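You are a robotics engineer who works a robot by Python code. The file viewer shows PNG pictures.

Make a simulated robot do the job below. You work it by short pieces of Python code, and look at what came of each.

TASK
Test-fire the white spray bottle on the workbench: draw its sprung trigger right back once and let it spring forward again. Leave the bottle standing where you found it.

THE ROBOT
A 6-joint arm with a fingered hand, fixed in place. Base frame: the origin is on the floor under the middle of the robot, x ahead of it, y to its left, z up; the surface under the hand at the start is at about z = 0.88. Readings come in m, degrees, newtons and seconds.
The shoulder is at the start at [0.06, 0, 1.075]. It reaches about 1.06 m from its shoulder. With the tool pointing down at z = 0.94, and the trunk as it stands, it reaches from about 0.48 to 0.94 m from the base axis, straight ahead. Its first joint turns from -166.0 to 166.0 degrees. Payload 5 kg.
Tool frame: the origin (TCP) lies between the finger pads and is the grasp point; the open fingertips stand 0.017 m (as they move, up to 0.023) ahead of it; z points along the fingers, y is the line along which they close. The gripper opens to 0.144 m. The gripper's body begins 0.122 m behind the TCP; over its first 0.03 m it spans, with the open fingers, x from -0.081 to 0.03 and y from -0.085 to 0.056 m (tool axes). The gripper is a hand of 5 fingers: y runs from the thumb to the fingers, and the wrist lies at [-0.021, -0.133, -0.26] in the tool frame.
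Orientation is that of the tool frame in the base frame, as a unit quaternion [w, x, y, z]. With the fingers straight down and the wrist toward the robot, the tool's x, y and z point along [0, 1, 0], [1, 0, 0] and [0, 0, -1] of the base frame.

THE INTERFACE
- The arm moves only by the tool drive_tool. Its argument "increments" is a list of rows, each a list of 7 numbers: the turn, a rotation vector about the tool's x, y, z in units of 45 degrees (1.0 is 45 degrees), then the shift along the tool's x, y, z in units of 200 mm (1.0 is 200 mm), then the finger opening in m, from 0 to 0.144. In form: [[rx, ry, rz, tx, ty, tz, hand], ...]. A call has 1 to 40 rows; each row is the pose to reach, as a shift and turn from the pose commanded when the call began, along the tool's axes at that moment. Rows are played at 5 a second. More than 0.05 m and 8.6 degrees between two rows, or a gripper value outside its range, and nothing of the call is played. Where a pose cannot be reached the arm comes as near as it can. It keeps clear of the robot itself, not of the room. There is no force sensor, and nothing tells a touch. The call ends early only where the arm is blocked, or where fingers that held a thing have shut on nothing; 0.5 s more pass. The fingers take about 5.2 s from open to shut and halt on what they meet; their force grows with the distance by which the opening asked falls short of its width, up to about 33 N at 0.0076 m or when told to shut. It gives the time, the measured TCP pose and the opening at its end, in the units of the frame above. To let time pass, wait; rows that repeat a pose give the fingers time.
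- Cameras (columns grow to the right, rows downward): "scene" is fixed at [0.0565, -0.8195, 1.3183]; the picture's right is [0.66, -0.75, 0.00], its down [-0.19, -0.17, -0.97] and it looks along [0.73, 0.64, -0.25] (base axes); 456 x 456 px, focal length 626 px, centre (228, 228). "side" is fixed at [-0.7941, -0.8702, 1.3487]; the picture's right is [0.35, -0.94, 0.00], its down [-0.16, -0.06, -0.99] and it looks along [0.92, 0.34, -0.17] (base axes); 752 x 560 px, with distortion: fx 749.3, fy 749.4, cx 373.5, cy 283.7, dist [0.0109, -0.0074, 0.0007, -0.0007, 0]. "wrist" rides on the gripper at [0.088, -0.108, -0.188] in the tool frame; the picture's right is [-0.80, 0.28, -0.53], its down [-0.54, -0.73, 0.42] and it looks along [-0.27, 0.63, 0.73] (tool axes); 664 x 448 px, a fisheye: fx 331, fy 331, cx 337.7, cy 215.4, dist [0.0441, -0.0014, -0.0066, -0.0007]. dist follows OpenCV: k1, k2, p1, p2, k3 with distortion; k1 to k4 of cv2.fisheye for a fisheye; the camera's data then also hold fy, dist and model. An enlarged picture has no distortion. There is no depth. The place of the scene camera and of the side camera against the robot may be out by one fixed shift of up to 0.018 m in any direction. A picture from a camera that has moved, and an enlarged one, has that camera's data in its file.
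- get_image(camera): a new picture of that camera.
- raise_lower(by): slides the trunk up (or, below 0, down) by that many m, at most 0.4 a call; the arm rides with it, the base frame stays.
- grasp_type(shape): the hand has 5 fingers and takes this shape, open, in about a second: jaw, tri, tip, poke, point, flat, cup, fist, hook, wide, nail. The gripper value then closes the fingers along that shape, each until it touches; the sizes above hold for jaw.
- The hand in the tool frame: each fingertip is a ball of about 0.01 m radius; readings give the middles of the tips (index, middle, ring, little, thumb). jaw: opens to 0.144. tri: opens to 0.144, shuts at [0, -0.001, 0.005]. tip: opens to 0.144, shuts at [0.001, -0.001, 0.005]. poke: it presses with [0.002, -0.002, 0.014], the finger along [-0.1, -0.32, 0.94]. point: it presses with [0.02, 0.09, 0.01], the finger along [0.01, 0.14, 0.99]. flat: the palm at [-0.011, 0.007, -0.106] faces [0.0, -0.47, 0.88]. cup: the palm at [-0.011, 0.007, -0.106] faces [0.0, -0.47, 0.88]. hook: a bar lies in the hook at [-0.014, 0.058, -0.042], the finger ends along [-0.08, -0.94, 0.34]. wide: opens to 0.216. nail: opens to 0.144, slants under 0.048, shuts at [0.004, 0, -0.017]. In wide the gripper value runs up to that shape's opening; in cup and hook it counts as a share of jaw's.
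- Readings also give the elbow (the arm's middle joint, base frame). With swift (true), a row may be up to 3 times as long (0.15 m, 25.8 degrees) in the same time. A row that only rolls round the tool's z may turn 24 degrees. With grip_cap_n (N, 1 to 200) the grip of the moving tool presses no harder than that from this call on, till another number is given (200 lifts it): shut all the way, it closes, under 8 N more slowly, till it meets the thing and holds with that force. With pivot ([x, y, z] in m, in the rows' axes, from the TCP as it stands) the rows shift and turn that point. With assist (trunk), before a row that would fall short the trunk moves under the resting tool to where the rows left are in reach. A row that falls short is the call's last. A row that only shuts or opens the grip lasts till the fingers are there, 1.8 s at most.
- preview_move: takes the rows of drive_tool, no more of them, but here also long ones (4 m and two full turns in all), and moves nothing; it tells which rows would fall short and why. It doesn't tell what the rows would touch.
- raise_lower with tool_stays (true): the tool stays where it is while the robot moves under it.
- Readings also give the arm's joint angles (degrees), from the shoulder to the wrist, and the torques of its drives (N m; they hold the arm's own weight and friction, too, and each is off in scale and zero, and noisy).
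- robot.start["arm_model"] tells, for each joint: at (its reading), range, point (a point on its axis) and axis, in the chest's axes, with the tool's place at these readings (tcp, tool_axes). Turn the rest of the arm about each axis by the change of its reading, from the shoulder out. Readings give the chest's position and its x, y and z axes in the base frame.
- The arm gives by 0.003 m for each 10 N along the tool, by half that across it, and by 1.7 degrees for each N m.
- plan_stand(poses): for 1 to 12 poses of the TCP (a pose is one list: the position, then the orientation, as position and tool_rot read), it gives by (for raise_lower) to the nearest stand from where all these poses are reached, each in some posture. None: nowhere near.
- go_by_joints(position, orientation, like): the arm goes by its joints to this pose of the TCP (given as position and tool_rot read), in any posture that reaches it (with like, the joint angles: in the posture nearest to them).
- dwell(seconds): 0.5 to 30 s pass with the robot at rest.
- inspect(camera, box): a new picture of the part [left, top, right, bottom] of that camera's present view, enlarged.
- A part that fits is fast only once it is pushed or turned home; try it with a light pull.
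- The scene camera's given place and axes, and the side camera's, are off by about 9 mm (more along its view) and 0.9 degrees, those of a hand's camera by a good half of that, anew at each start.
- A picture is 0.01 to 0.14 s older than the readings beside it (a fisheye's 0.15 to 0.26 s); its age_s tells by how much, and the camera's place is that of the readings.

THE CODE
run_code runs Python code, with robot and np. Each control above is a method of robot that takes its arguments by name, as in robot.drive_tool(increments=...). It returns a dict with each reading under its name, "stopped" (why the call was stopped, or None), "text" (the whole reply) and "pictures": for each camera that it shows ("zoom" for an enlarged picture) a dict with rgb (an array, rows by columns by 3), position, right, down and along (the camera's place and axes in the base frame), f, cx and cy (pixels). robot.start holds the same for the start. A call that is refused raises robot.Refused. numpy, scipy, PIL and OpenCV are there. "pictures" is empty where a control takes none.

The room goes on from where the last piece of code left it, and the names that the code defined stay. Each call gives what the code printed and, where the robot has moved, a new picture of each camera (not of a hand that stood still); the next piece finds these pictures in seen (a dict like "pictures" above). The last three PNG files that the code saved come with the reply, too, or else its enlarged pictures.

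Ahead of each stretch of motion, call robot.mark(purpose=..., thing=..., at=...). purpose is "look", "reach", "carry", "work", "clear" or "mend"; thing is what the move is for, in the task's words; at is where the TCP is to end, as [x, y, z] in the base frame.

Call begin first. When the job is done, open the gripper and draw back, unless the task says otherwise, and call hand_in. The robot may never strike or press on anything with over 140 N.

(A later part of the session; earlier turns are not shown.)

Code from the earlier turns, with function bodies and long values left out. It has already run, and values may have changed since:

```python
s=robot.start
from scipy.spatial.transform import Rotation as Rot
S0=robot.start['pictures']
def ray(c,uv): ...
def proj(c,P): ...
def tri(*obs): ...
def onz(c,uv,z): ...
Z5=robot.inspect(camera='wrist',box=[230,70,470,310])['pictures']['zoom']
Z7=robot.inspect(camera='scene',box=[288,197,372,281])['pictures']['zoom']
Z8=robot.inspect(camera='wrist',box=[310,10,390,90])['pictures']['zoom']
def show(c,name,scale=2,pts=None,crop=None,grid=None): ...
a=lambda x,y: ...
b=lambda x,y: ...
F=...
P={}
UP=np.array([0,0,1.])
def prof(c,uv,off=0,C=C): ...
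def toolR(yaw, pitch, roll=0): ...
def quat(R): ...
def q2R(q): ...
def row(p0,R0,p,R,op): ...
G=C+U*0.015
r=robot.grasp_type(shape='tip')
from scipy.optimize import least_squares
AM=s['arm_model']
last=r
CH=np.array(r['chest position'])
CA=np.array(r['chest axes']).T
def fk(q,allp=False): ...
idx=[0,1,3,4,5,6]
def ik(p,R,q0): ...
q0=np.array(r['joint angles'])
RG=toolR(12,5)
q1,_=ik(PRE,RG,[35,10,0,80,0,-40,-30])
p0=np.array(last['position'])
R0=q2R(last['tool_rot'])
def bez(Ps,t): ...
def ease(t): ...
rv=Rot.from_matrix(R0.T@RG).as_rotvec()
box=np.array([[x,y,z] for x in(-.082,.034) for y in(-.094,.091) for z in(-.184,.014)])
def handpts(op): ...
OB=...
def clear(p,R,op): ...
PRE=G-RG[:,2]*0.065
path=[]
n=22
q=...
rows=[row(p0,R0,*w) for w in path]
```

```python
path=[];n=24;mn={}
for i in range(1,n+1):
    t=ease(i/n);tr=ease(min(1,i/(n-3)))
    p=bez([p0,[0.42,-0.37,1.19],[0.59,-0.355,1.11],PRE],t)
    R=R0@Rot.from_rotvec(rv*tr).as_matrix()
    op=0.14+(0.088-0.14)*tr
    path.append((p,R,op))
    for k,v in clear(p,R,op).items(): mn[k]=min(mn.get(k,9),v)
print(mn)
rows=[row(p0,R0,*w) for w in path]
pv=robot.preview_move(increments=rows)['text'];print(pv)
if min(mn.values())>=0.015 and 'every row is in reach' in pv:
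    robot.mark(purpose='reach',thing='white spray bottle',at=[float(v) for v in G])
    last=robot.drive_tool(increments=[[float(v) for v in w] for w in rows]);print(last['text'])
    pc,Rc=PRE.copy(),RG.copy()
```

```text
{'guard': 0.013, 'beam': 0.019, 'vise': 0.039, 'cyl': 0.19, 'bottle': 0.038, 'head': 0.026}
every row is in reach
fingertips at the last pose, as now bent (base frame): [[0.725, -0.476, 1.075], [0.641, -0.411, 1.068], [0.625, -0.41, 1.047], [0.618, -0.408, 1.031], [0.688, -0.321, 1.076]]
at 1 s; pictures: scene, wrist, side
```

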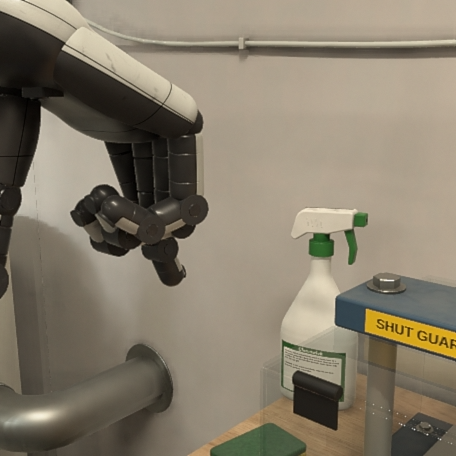

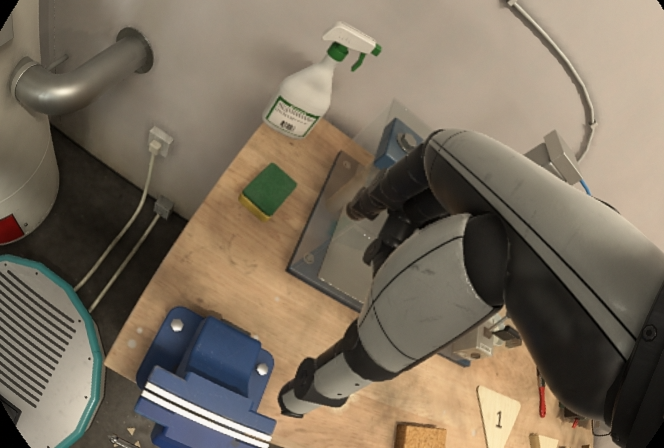

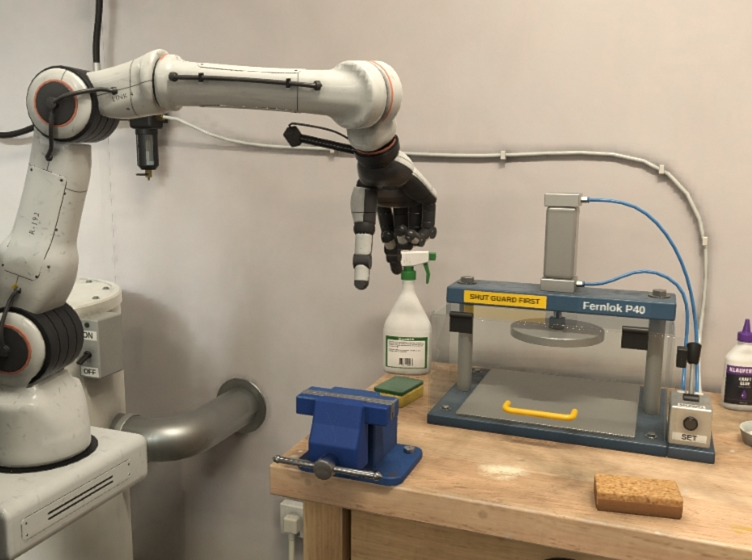

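```python
Z9=robot.inspect(camera='side',box=[350,220,475,313])['pictures']['zoom']
Z10=robot.inspect(camera='scene',box=[130,230,210,310])['pictures']['zoom']
Z11=robot.inspect(camera='wrist',box=[260,180,420,430])['pictures']['zoom']
st0=last
PRE=G-RG[:,2]*0.065+np.array([0,0.008,0])
path=[];n=24;mn={}
for i in range(1,n+1):
    t=ease(i/n);tr=ease(min(1,i/(n-3)))
    p=bez([p0,[0.42,-0.37,1.19],[0.59,-0.355,1.11],PRE],t)
    R=R0@Rot.from_rotvec(rv*tr).as_matrix()
    op=0.14+(0.088-0.14)*tr
    path.append((p,R,op))
    for k,v in clear(p,R,op).items(): mn[k]=min(mn.get(k,9),v)
print(mn)
rows=[row(p0,R0,*w) for w in path]
if min(mn.values())>=0.015:
    robot.mark(purpose='reach',thing='white spray bottle',at=[float(v) for v in G])
    last=robot.drive_tool(increments=[[float(v) for v in w] for w in rows]);print(last['text'])
    pc,Rc=PRE.copy(),RG.copy();print(pc,quat(Rc))
    st1=last
    Y1=robot.inspect(camera='scene',box=[260,190,400,330])['pictures']['zoom']
    Y2=robot.inspect(camera='wrist',box=[230,150,450,370])['pictures']['zoom']
    Y3=robot.inspect(camera='side',box=[330,215,490,335])['pictures']['zoom']
```

```text
{'guard': 0.017, 'beam': 0.027, 'vise': 0.039, 'cyl': 0.198, 'bottle': 0.033, 'head': 0.019}
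clock: 6.9
position: [0.7037, -0.3953, 1.0762]
tool_rot: [-0.072, 0.734, 0.077, 0.671]
opening: 0.088
shape: tip
fingertips: [[0.0001, 0.0536, 0.006], [-0.013, -0.005, -0.0671], [-0.0349, -0.0107, -0.0789], [-0.0517, -0.0128, -0.0881], [0.0006, -0.055, 0.0036]]
joint angles: [41.7, 26.3, 0.0, 114.7, 142.4, 57.2, -94.3]
joint torques: [1.14, -36.6, -0.54, -11.15, 0.24, 4.07, -0.27]
elbow: [0.2018, -0.1263, 1.3741]
joints allow a turn about the tool's z of: [30.0, -70.0]
trunk travel left (down, up): [-0.484, 0.106]
chest position: [0.0006, -0.0006, 1.0747]
chest axes: [[1.0, 0.0, -0.0008], [0.0, 1.0, 0.0007], [0.0008, -0.0007, 1.0]]
[ 0.70278102 -0.39463505  1.07766512] [np.float64(-0.07061840620073993), np.float64(0.7332384544164775), np.float64(0.07706646701883044), np.float64(0.6718892537701718)]
at 7 s; pictures: scene, wrist, side, 026_zoom.png, 027_zoom.png, 028_zoom.png
```

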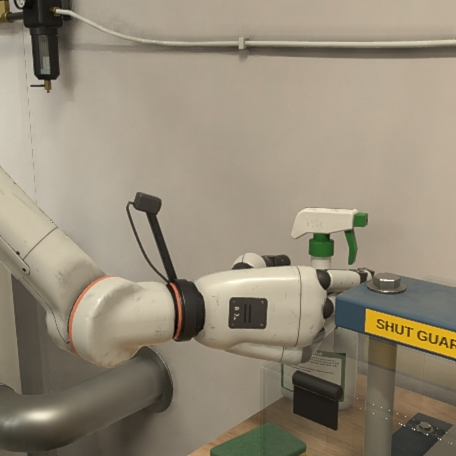

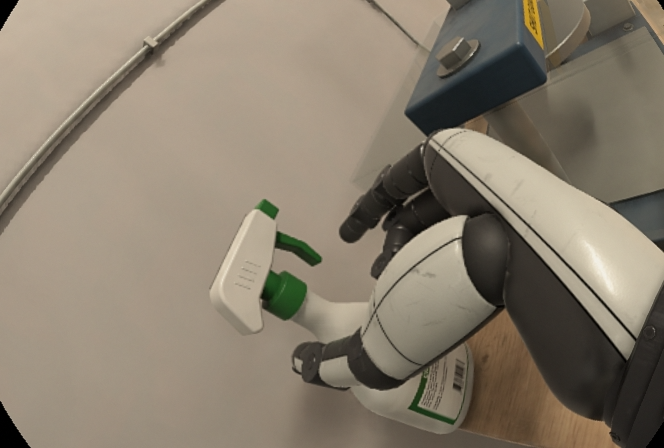

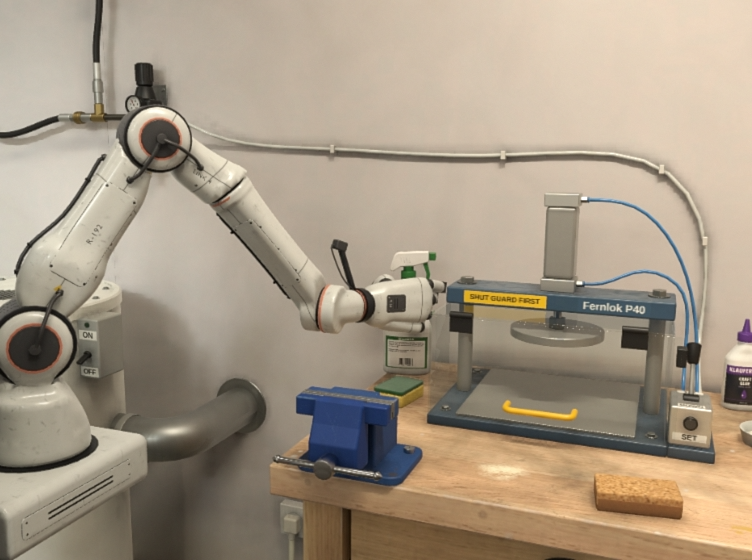

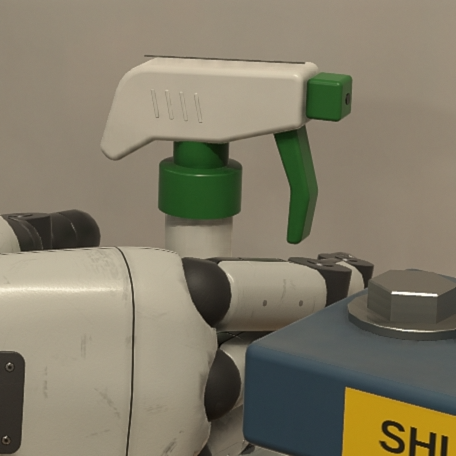

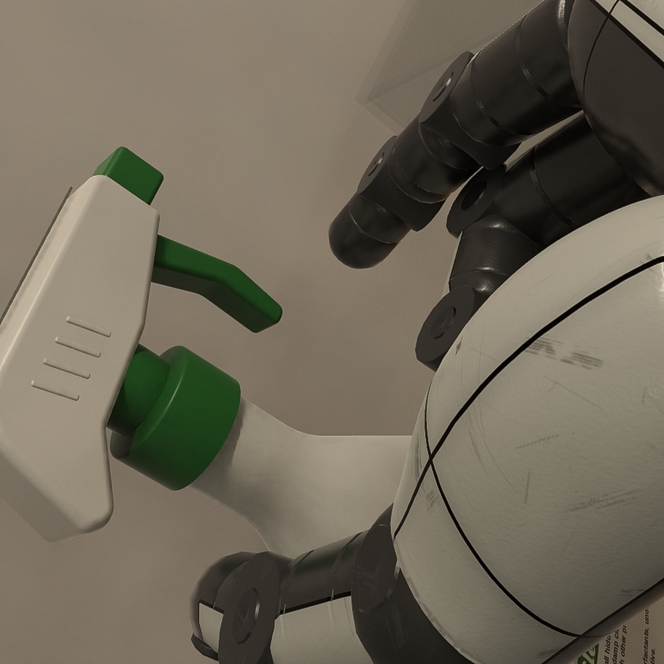

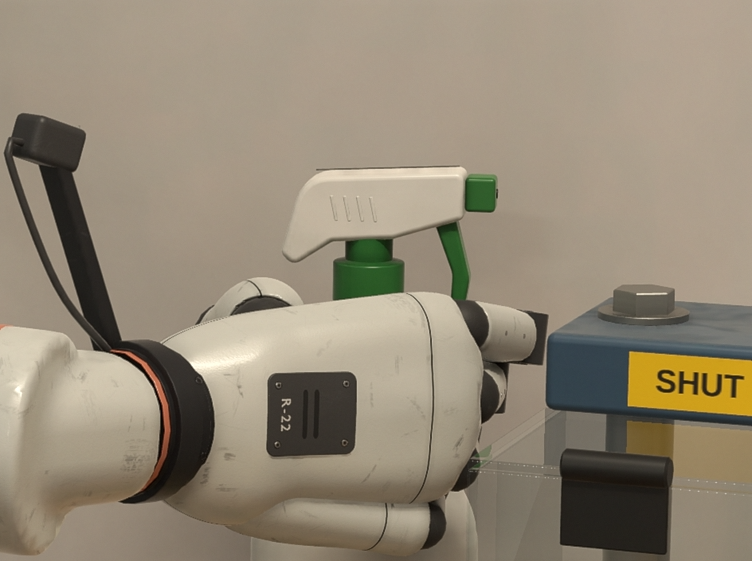

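```python
def tips(st):
    return np.array(st['position'])+np.array(st['fingertips'])@q2R(st['tool_rot']).T
Y4=robot.inspect(camera='wrist',box=[195,190,345,345])['pictures']['zoom']
Y5=robot.inspect(camera='wrist',box=[270,200,400,400])['pictures']['zoom']
def ring(c,P,r=0.01,n=24):
    d=P-c['position'];d/=np.linalg.norm(d);e1=np.cross(d,[0,0,1]);e1/=np.linalg.norm(e1);e2=np.cross(d,e1)
    return [P]+[P+r*(np.cos(t)*e1+np.sin(t)*e2) for t in np.linspace(0,2*np.pi,n,endpoint=False)]
T1=tips(st1)
show(Y4,'a.png',1.5,pts=np.array(list(P.values())),grid=50)
show(Y5,'b.png',1.5,pts=np.array(ring(Y5,T1[0])+ring(Y5,T1[4])),grid=50)
show(Y1,'c.png',2,pts=np.array(ring(Y1,T1[0])+ring(Y1,T1[4])),grid=50)
```

```text
at 7 s; pictures: a.png, b.png, c.png
```

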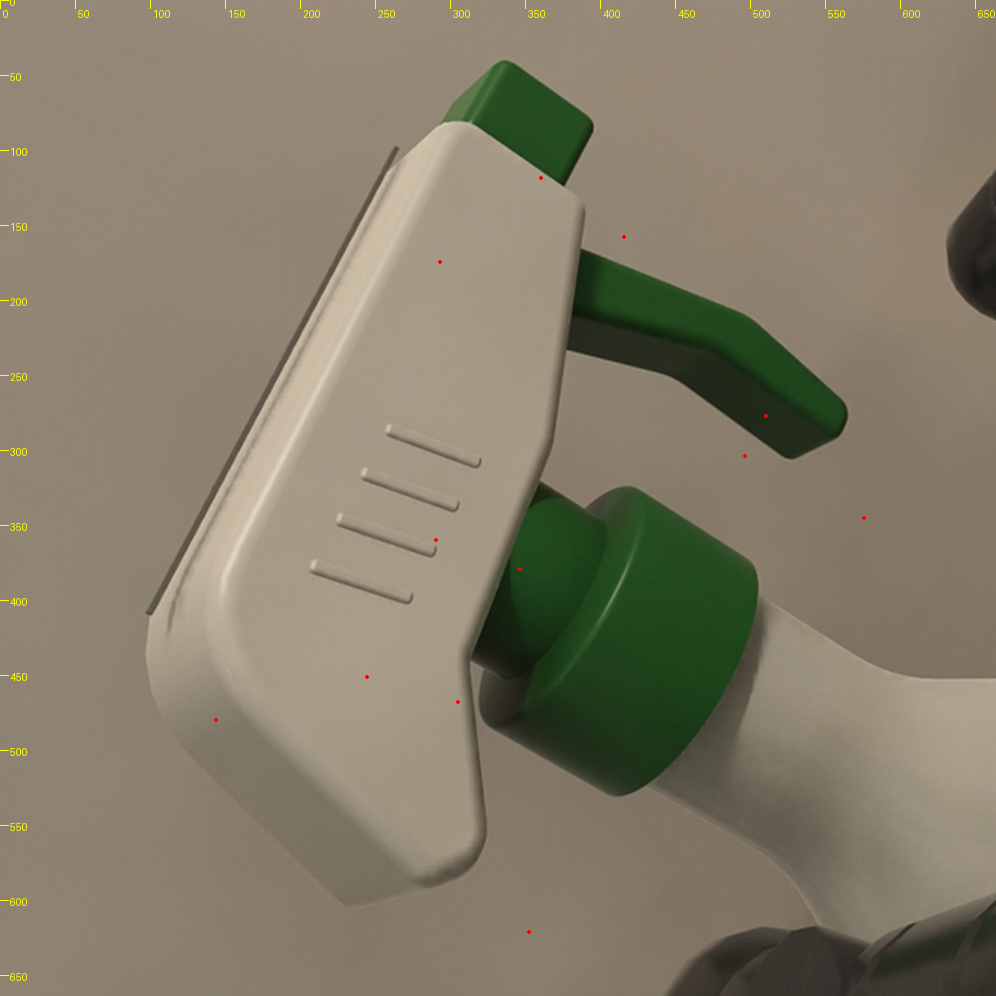

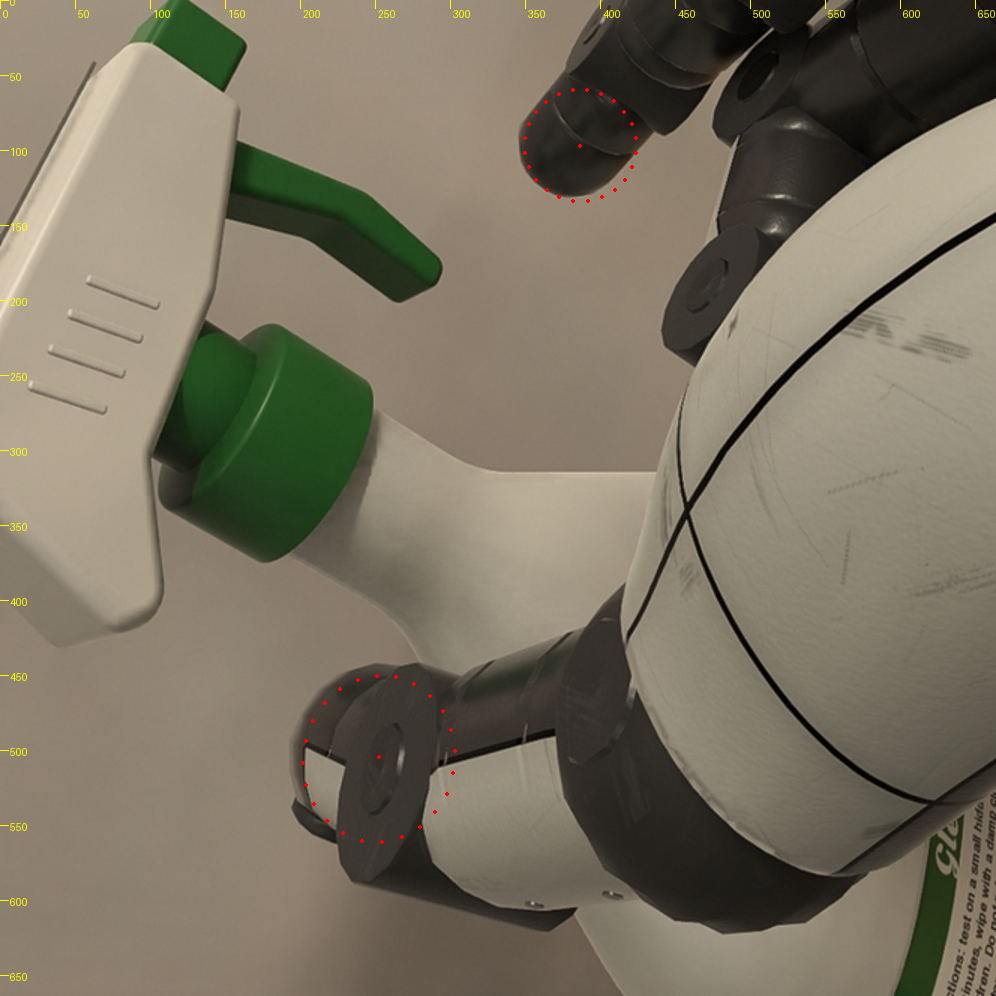

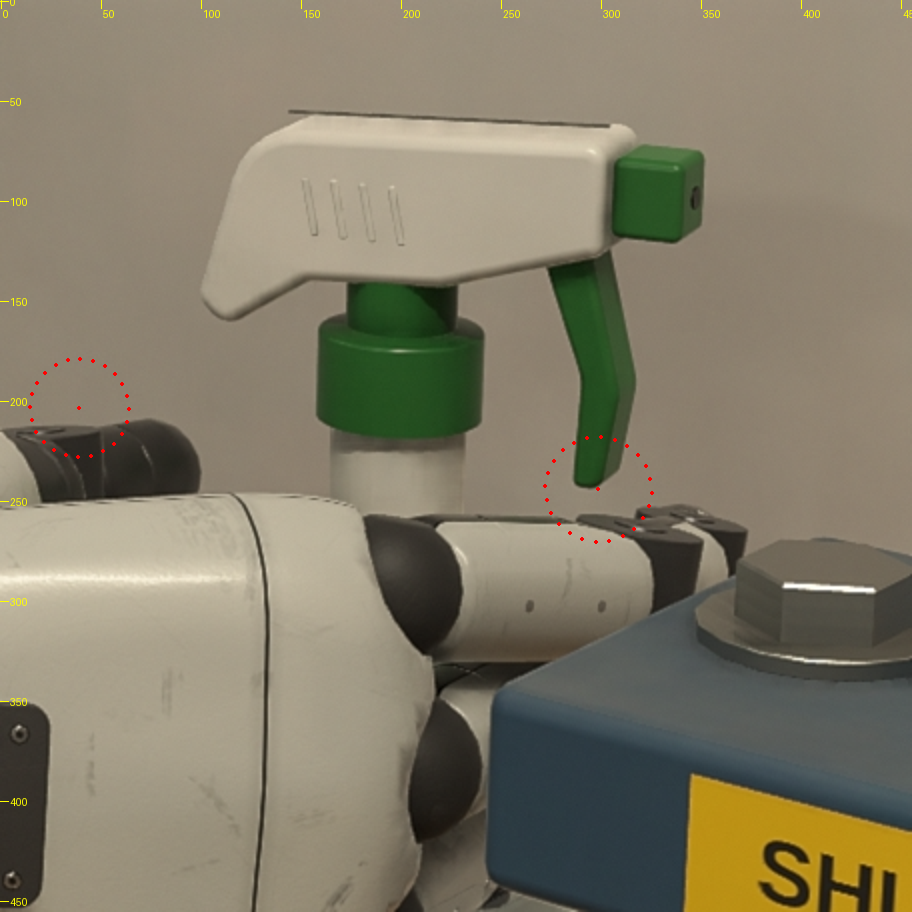

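```python
T0=tips(st0)
show(Z9,'a.png',1.5,pts=np.array(ring(Z9,T0[0])+ring(Z9,T0[4])),grid=50)
show(Z10,'b.png',2,pts=np.array(ring(Z10,T0[0])),grid=50)
show(Z11,'c.png',1.5,pts=np.array(ring(Z11,T0[0])+ring(Z11,T0[4])),grid=50)
```

```text
at 7 s; pictures: a.png, b.png, c.png
```

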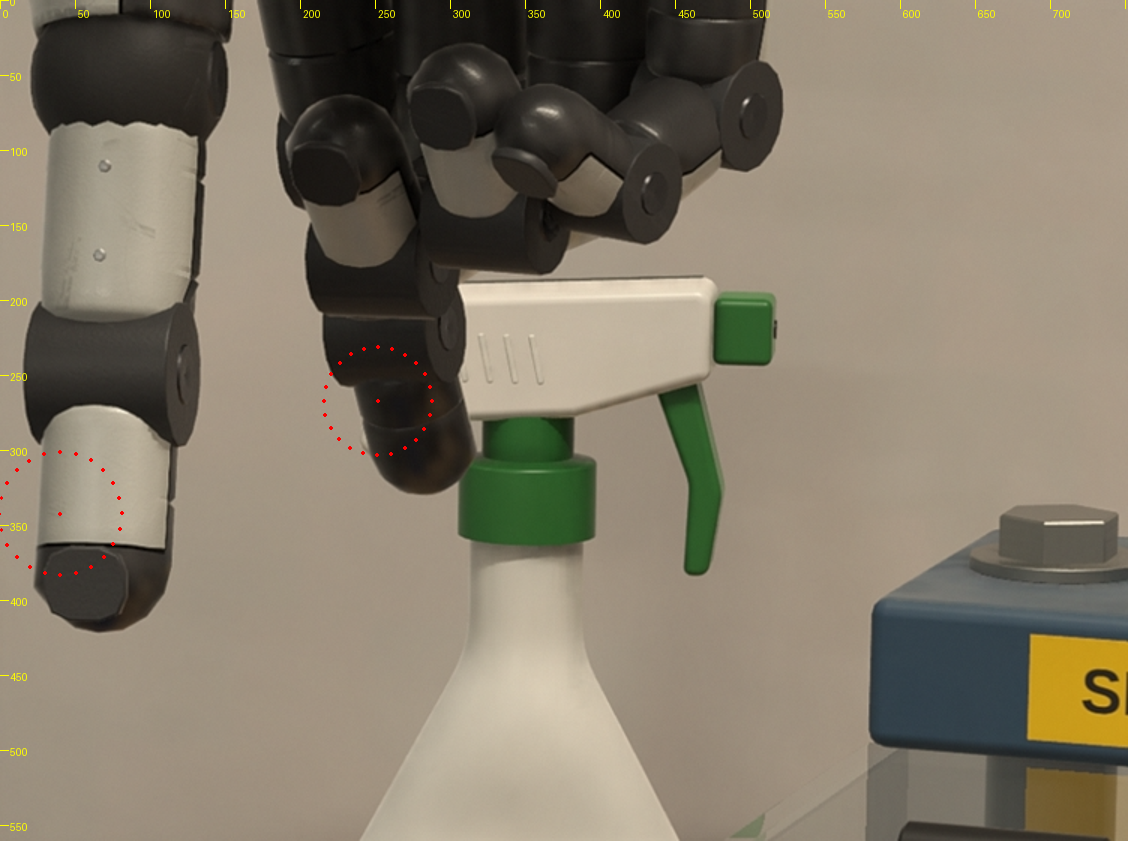

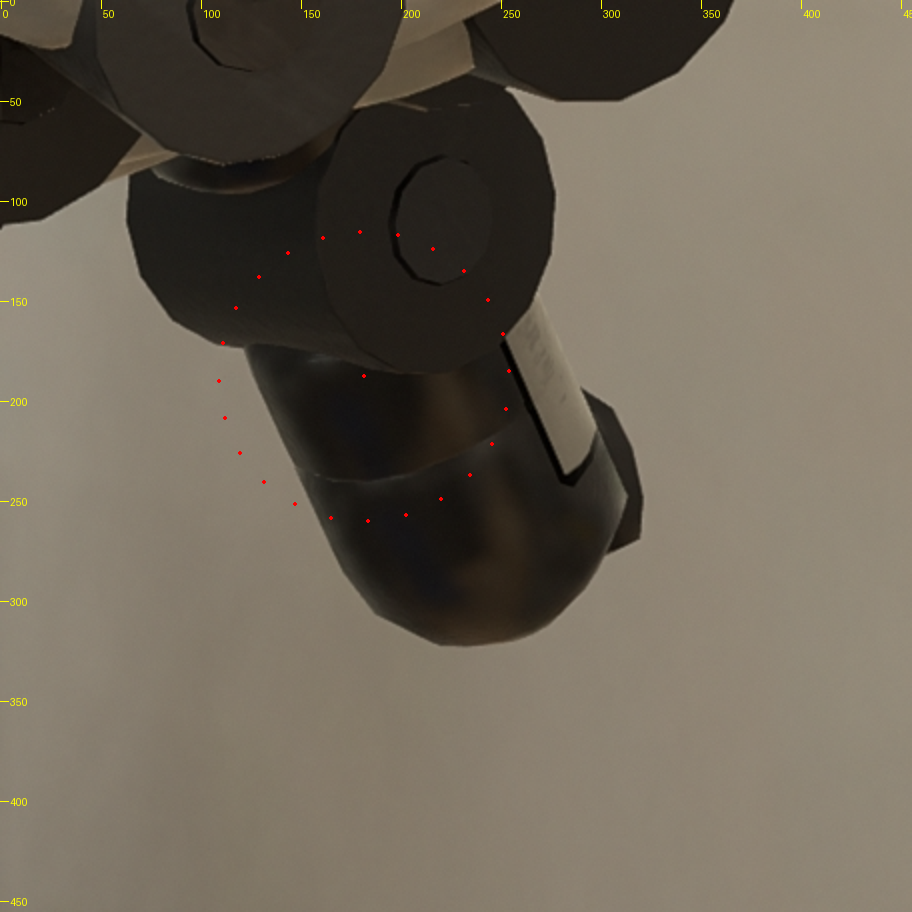

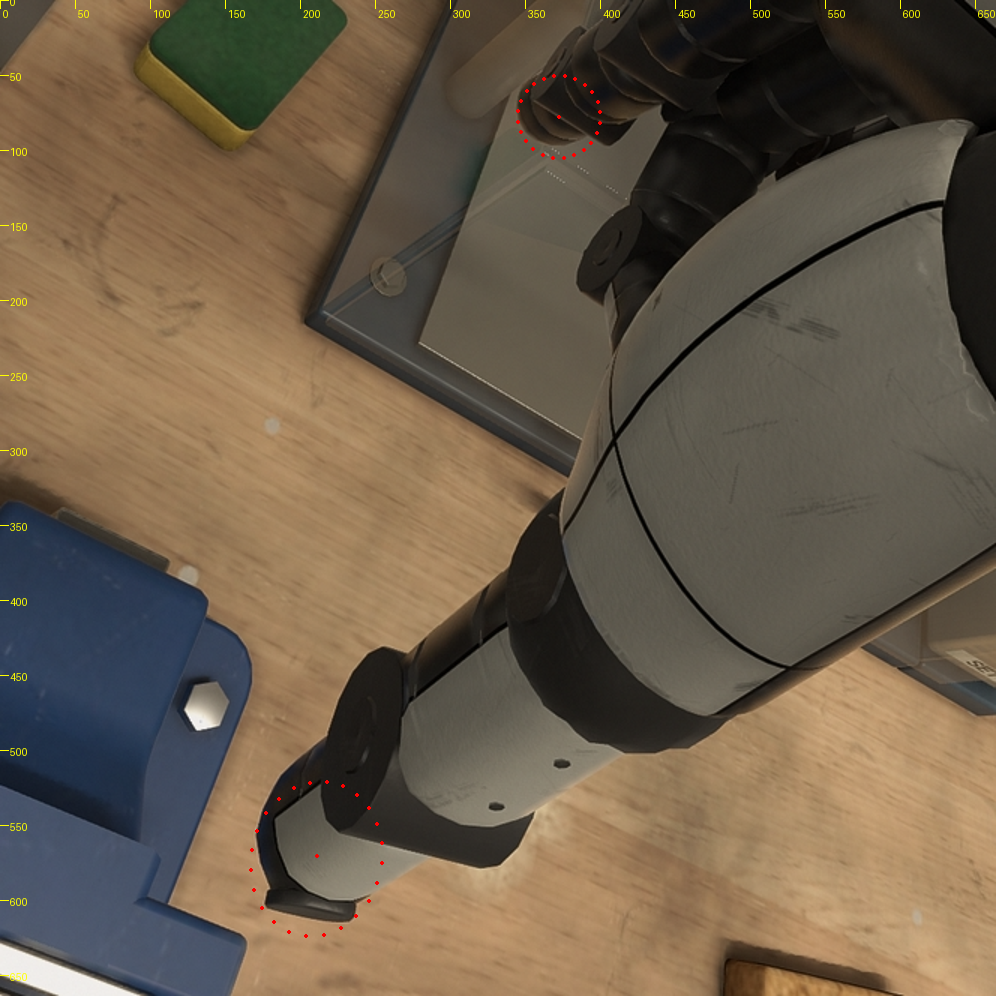

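```python
obs=[] # (camname, pic, state, point, uv, sigma_m)
for k,(u,v) in F.items():
    sg=0.0003 if k.startswith('ri') else 0.0008
    if k=='tail_near': sg=0.0015
    obs+= [('scene',Z7,None,k,u,sg),('wrist',Z8,0,k,v,sg)]
for k,uv in dict(ridge_r=(149,614),ridge_f=(397,148),rib1t=(314,565),rib1b=(410,598),rib4t=(389,429),rib4b=(478,462),noz_top_near_front=(505,62),noz_bot_near_front=(593,125),knee_near_front=(750,316),knee_near_back=(716,349),tip_near=(845,420),tail_near=(483,845)).items():
    obs.append(('wrist',Y4,2,k,b(*uv),0.0003 if k.startswith('ri') else (0.0015 if k=='tail_near' else 0.0008)))
for k,uv in dict(ridge_f=(703,276),rib4t=(532,336),rib4b=(541,383),noz_top_near_front=(770,300),noz_bot_near_front=(770,364),knee_near_front=(720,490),knee_near_back=(689,486),tip_near=(696,575)).items():
    obs.append(('side',Z9,None,k,b(*uv),0.0004 if k.startswith('ri') else 0.0008))
for k,uv in dict(ridge_r=(316,169),rib1t=(331,196),rib1b=(337,221)).items():
    obs.append(('side',Y3,None,k,uv,0.0006))
obs+=[('wrist',Y5,2,(2,0),b(573,143),.0006),('wrist',Y5,2,(2,4),b(372,753),.0008),('wrist',Z11,1,(1,0),b(558,106),.001),('wrist',Z11,1,(1,4),b(326,838),.0012),
('scene',Y1,None,(2,4),a(148,472),.0008),('scene',Z10,None,(1,0),a(475,507),.0006),('side',Z9,None,(1,0),b(424,443),.0006),('side',Z9,None,(1,4),b(103,566),.0006),
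('side',Z9,None,(1,1),b(343,150),.001),('side',Z9,None,(1,2),b(466,97),.001)]
obs+=[('scene',Y1,None,'bolt',a(826,563),.001),('side',Z9,None,'bolt',b(1058,511),.001),('wrist',Z5,0,'bolt',(481,213),.002)]
states=[s,st0,st1]
P['bolt']=np.array([0.6176,-0.5417,1.1109])
def bundle(obs,states,P,verbose=True):
    names=list(P);ns=len(states)
    camoff={'scene':0,'side':6,'wrist':12}
    rays=[ray(o[1],o[4]) for o in obs]
    def corr(x,cn,si,o,d):
        e=x[camoff[cn]:camoff[cn]+6]
        if cn=='wrist':
            Rt=q2R(states[si]['tool_rot']);pt=np.array(states[si]['position']);es=x[18+6*si:24+6*si]
            o=o+Rt@e[:3];d=Rot.from_rotvec(Rt@e[3:]).apply(d)
            Rs=Rot.from_rotvec(es[3:]);o=pt+es[:3]+Rs.apply(o-pt);d=Rs.apply(d)
        else:
            o=o+e[:3];d=Rot.from_rotvec(e[3:]).apply(d)
        return o,d
    def res(x):
        r=[]
        for (cn,pic,si,k,uv,sg),(o,d) in zip(obs,rays):
            o,d=corr(x,cn,si,o,d)
            if isinstance(k,tuple):
                es=x[18+6*k[0]:24+6*k[0]];pt=np.array(states[k[0]]['position'])
                X=pt+es[:3]+Rot.from_rotvec(es[3:]).apply(tips(states[k[0]])[k[1]]-pt)
            else:
                j=18+6*ns+3*names.index(k);X=x[j:j+3]
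            r+=list(np.cross(X-o,d)/sg)
        for cn,(sp,sr) in dict(scene=(.009,.7),side=(.009,.7),wrist=(.0035,.4)).items():
            e=x[camoff[cn]:camoff[cn]+6];r+=list(e[:3]/sp)+list(e[3:]/np.radians(sr))
        for i in range(ns):
            es=x[18+6*i:24+6*i];r+=list(es[:3]/.0008)+list(es[3:]/np.radians(.12))
        return np.array(r)
    x0=np.r_[np.zeros(18+6*ns),np.concatenate([P[k] for k in names])]
    o=least_squares(res,x0,x_scale=0.01,loss='soft_l1',f_scale=2)
    cov=np.linalg.inv(o.jac.T@o.jac);sd=np.sqrt(np.diag(cov))
    Q={k:o.x[18+6*ns+3*i:21+6*ns+3*i] for i,k in enumerate(names)}
    if verbose:
        print('cost',o.cost)
        for cn,j in camoff.items(): print(cn,o.x[j:j+3].round(4),np.degrees(o.x[j+3:j+6]).round(2))
        for i in range(ns): print('state',i,o.x[18+6*i:21+6*i].round(4))
        for i,k in enumerate(names): print(k,Q[k].round(4),sd[18+6*ns+3*i:21+6*ns+3*i].round(4))
        rr=np.linalg.norm(o.fun[:3*len(obs)].reshape(-1,3),axis=1)
        print([(ob[0],ob[3],round(v,1)) for ob,v in zip(obs,rr) if v>1.8])
    return Q,(lambda cn,si,pic,uv:corr(o.x,cn,si,*ray(pic,uv))),o.x
Q,cray,xb=bundle(obs,states,P)
for k1,k2 in(('ridge_r','ridge_f'),('rib1t','rib4t'),('rib1b','rib4b')):
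    d=Q[k2]-Q[k1];print(np.degrees(np.arctan2(d[0],-d[1])),d.round(4))
```

```text
cost 26.98687240932988
scene [0.0046 0.0078 0.0003] [ 0.56 -0.45  0.66]
side [-0.005  -0.0037  0.0185] [-0.71  0.19  0.58]
wrist [ 0.0001 -0.0024 -0.0009] [-0.32 -0.16  0.09]
state 0 [-0.      0.0001  0.0004]
state 1 [-0.      0.0002 -0.0002]
state 2 [ 0.     -0.0003 -0.0003]
ridge_r [ 0.7283 -0.351   1.1471] [0.0016 0.001  0.001 ]
ridge_f [ 0.7433 -0.4158  1.1508] [0.0015 0.0009 0.0009]
rib1t [ 0.7182 -0.3621  1.1368] [0.0015 0.0009 0.0009]
rib4t [ 0.7224 -0.3798  1.1368] [0.0015 0.0009 0.0009]
rib1b [ 0.7189 -0.3646  1.1255] [0.0015 0.0009 0.001 ]
rib4b [ 0.7227 -0.3822  1.1257] [0.0015 0.0009 0.0009]
noz_top_near_front [ 0.7403 -0.4331  1.1459] [0.0018 0.001  0.001 ]
noz_bot_near_front [ 0.7409 -0.4334  1.131 ] [0.0018 0.001  0.0011]
knee_near_front [ 0.7386 -0.4227  1.0999] [0.0018 0.001  0.0011]
knee_near_back [ 0.737  -0.4155  1.101 ] [0.0018 0.001  0.0011]
tip_near [ 0.7376 -0.4178  1.0795] [0.0018 0.0009 0.0011]
tail_near [ 0.7165 -0.3461  1.1052] [0.0031 0.0014 0.0017]
bolt [ 0.601  -0.5384  1.1243] [0.003  0.0013 0.0014]
[('wrist', (1, 0), np.float64(2.4)), ('side', (1, 1), np.float64(2.6)), ('side', (1, 2), np.float64(5.2))]
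13.05248854947072 [ 0.015  -0.0648  0.0037]
13.309116786035453 [ 0.0042 -0.0177  0.    ]
12.30175970416818 [ 0.0038 -0.0176  0.0002]
at 7 s; pictures: none, as the robot has not moved
```

```python
obs=[o for o in obs if o[3] not in((1,1),(1,2))]
Q,cray,xb=bundle(obs,states,Q)
def ctri(*ob):
    A=np.zeros((3,3));bb=np.zeros(3);rs=[cray(*o) for o in ob]
    for o,d in rs:
        M=np.eye(3)-np.outer(d,d);A+=M;bb+=M@o
    X=np.linalg.solve(A,bb);return X,np.round([np.linalg.norm(np.cross(X-o,d)) for o,d in rs],4)
# collar silhouettes
sil=[('scene',None,Z7,a(225,540)),('scene',None,Z7,a(502,550)),('wrist',0,Z8,b(280,492)),('wrist',0,Z8,b(443,622)),('wrist',2,Y4,b(695,524)),('wrist',2,Y4,b(550,760)),('side',None,Z9,b(458.5,500)),('side',None,Z9,b(596,500))]
rs=[cray(*o) for o in sil]
def f(x):
    return [abs(np.cross(d[:2]/np.linalg.norm(d[:2]),x[:2]-o[:2]))-x[2] for o,d in rs]
o=least_squares(f,[0.733,-0.377,0.017]);print('collar',o.x,o.fun.round(4))
C=np.r_[o.x[:2],0]
hd=np.radians(13);U=np.array([np.sin(hd),-np.cos(hd),0]);N=np.array([np.cos(hd),np.sin(hd),0])
def loc(X): return np.round([(X-C)@U,(X-C)@N,X[2]],4)
for k in Q: print(k,loc(Q[k]))
def cprof(cn,si,c,uv,off=0):
    o,d=cray(cn,si,c,uv);t=((C+off*N-o)@N)/(d@N);return loc(o+t*d)
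for k,uv,off in [('tail tip',(32,410),-.009),('tail bottom',(78,459),-.010),('tail root',(205,390),-.011),('collar bl',(223,611),0),('collar br',(499,622),0),('collar tl',(226,470),0),('collar tr',(504,480),0),
 ('trig top front',(688,355),-.005),('trig top back',(608,370),-.005),('knee f',(726,575),-.005),('tip f',(700,730),-.005),('tip b',(652,728),-.005),('knee far',(756,555),.005),('tip far',(729,706),.005),('neck base',(240,820),0)]:
    print(k,cprof('scene',None,Z7,a(*uv),off))
print('knee far back',loc(ctri(('wrist',0,Z8,b(576,648)),('wrist',2,Y4,b(672,377)))[0]))
print('tip far back',loc(ctri(('wrist',0,Z8,b(502,740)),('wrist',2,Y4,b(789,458)))[0]))
print('tips',[loc(t) for t in tips(st1)])
d=np.abs(seen['scene']['rgb'].astype(int)-S0['scene']['rgb']).sum(2)[200:262,285:375];print(d.mean(),d.max())
```

```text
cost 13.141041251173213
scene [ 0.0055  0.0099 -0.0011] [ 0.66 -0.46  0.56]
side [0.0034 0.0002 0.0127] [-0.45  0.11  0.5 ]
wrist [-0.0003 -0.0021 -0.0007] [-0.31 -0.08  0.12]
state 0 [0.0001 0.0002 0.0004]
state 1 [-0.0001  0.0001 -0.0002]
state 2 [-0.     -0.0003 -0.0003]
ridge_r [ 0.728  -0.3512  1.1471] [0.0016 0.001  0.001 ]
ridge_f [ 0.7428 -0.4159  1.1508] [0.0015 0.0009 0.0009]
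rib1t [ 0.7179 -0.3623  1.1368] [0.0015 0.0009 0.0009]
rib4t [ 0.7221 -0.38    1.1368] [0.0015 0.0009 0.0009]
rib1b [ 0.7186 -0.3648  1.1256] [0.0015 0.0009 0.0009]
rib4b [ 0.7223 -0.3824  1.1257] [0.0015 0.0009 0.0009]
noz_top_near_front [ 0.7398 -0.4332  1.1458] [0.0018 0.001  0.001 ]
noz_bot_near_front [ 0.7403 -0.4334  1.131 ] [0.0018 0.001  0.001 ]
knee_near_front [ 0.738  -0.4227  1.1   ] [0.0018 0.001  0.0011]
knee_near_back [ 0.7364 -0.4155  1.1011] [0.0018 0.001  0.0011]
tip_near [ 0.737  -0.4178  1.0797] [0.0018 0.0009 0.0011]
tail_near [ 0.7161 -0.3463  1.1054] [0.0031 0.0014 0.0016]
bolt [ 0.6006 -0.5377  1.1239] [0.003  0.0013 0.0014]
[('wrist', (1, 0), np.float64(2.4))]
collar [ 0.73345569 -0.37586795  0.01649961] [-0.0001  0.0001  0.0003 -0.0002  0.0001 -0.0003  0.     -0.0001]
ridge_r [-2.5200e-02  2.0000e-04  1.1471e+00]
ridge_f [4.1100e-02 1.0000e-04 1.1508e+00]
rib1t [-0.0167 -0.0121  1.1368]
rib4t [ 0.0015 -0.012   1.1368]
rib1b [-0.0142 -0.012   1.1256]
rib4b [ 0.0038 -0.0123  1.1257]
noz_top_near_front [ 0.0573 -0.0067  1.1458]
noz_bot_near_front [ 0.0576 -0.0062  1.131 ]
knee_near_front [ 0.0467 -0.0061  1.1   ]
knee_near_back [ 0.0393 -0.006   1.1011]
tip_near [ 0.0416 -0.006   1.0797]
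tail_near [-0.0327 -0.0102  1.1054]
bolt [ 0.1278 -0.1658  1.1239]
tail tip [-0.0395 -0.009   1.1101]
tail bottom [-0.033 -0.01   1.105]
tail root [-0.0164 -0.011   1.1159]
collar bl [-0.0176 -0.      1.0854]
collar br [ 0.0175 -0.      1.0888]
collar tl [-0.0177  0.      1.1032]
collar tr [0.0175 0.     1.1064]
trig top front [ 0.0408 -0.005   1.1255]
trig top back [ 0.0313 -0.005   1.1226]
knee f [ 0.0465 -0.005   1.0997]
tip f [ 0.0443 -0.005   1.0805]
tip b [ 0.0385 -0.005   1.0799]
knee far [0.047  0.005  1.0997]
tip far [0.0446 0.005  1.0808]
neck base [-0.0146 -0.      1.0591]
knee far back [0.0389 0.0047 1.1019]
tip far back [0.0377 0.0033 1.0817]
tips [array([ 0.0659, -0.0282,  1.0756]), array([ 0.0062, -0.1013,  1.0693]), array([ 2.0000e-04, -1.1490e-01,  1.0485e+00]), array([-0.0021, -0.1255,  1.0326]), array([-0.0427, -0.0289,  1.0766])]
11.131720430107526 329
at 7 s; pictures: none, as the robot has not moved
```

```python
def drive(st,path,**kw):
    p_=np.array(st[0]);R_=st[1]
    rows=[[float(v) for v in row(p_,R_,*w)] for w in path]
    r=robot.drive_tool(increments=rows,**kw);print(r['text']);return r
pc=np.array(st1['position'])+xb[30:33];Rc=q2R(st1['tool_rot'])
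RG2=toolR(11.3,5)
G2=C+U*0.0147+N*(-0.0045)+UP*1.0905
print(G2)
rv2=Rot.from_matrix(Rc.T@RG2).as_rotvec()
path=[]
n=6
for i in range(1,n+1):
    t=ease(i/n)
    path.append((pc+(G2-pc)*t,Rc@Rot.from_rotvec(rv2*t).as_matrix(),[.088,.088,.084,.080,.076,.072][i-1]))
robot.mark(purpose='reach',thing='trigger of the white spray bottle',at=[float(v) for v in G2])
st2=last=drive((pc,Rc),path)
pc,Rc=G2.copy(),RG2.copy()
print([loc(t) for t in tips(st2)[[0,4]]])
X1=robot.inspect(camera='scene',box=[280,195,380,295])['pictures']['zoom']
X2=robot.inspect(camera='wrist',box=[220,190,400,390])['pictures']['zoom']
X3=robot.inspect(camera='side',box=[350,220,475,313])['pictures']['zoom']
show(X1,'a.png',2,grid=50);show(X2,'b.png',1.5,grid=50);show(X3,'c.png',1.5,grid=50)
```

```text
[ 0.7323778  -0.39120347  1.0905    ]
clock: 8.5
position: [0.7317, -0.3903, 1.0908]
tool_rot: [-0.065, 0.733, 0.073, 0.674]
opening: 0.0701
shape: tip
fingertips: [[0.0008, 0.0461, 0.0049], [-0.0122, -0.0056, -0.068], [-0.0349, -0.0107, -0.0789], [-0.0517, -0.0128, -0.0881], [0.0003, -0.0472, 0.0046]]
joint angles: [38.6, 26.9, 0.0, 111.4, 148.1, 53.5, -95.4]
joint torques: [1.2, -38.75, -0.72, -11.37, 0.21, 3.92, -0.32]
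elbow: [0.2114, -0.1225, 1.373]
joints allow a turn about the tool's z of: [20.0, -70.0]
trunk travel left (down, up): [-0.484, 0.106]
chest position: [0.0008, -0.0006, 1.0747]
chest axes: [[1.0, 0.0, -0.001], [0.0, 1.0, 0.0006], [0.001, -0.0006, 1.0]]
[array([ 0.0599, -0.0014,  1.0913]), array([-0.0334,  0.0011,  1.0906])]
at 8 s; pictures: scene, wrist, side, a.png, b.png, c.png
```

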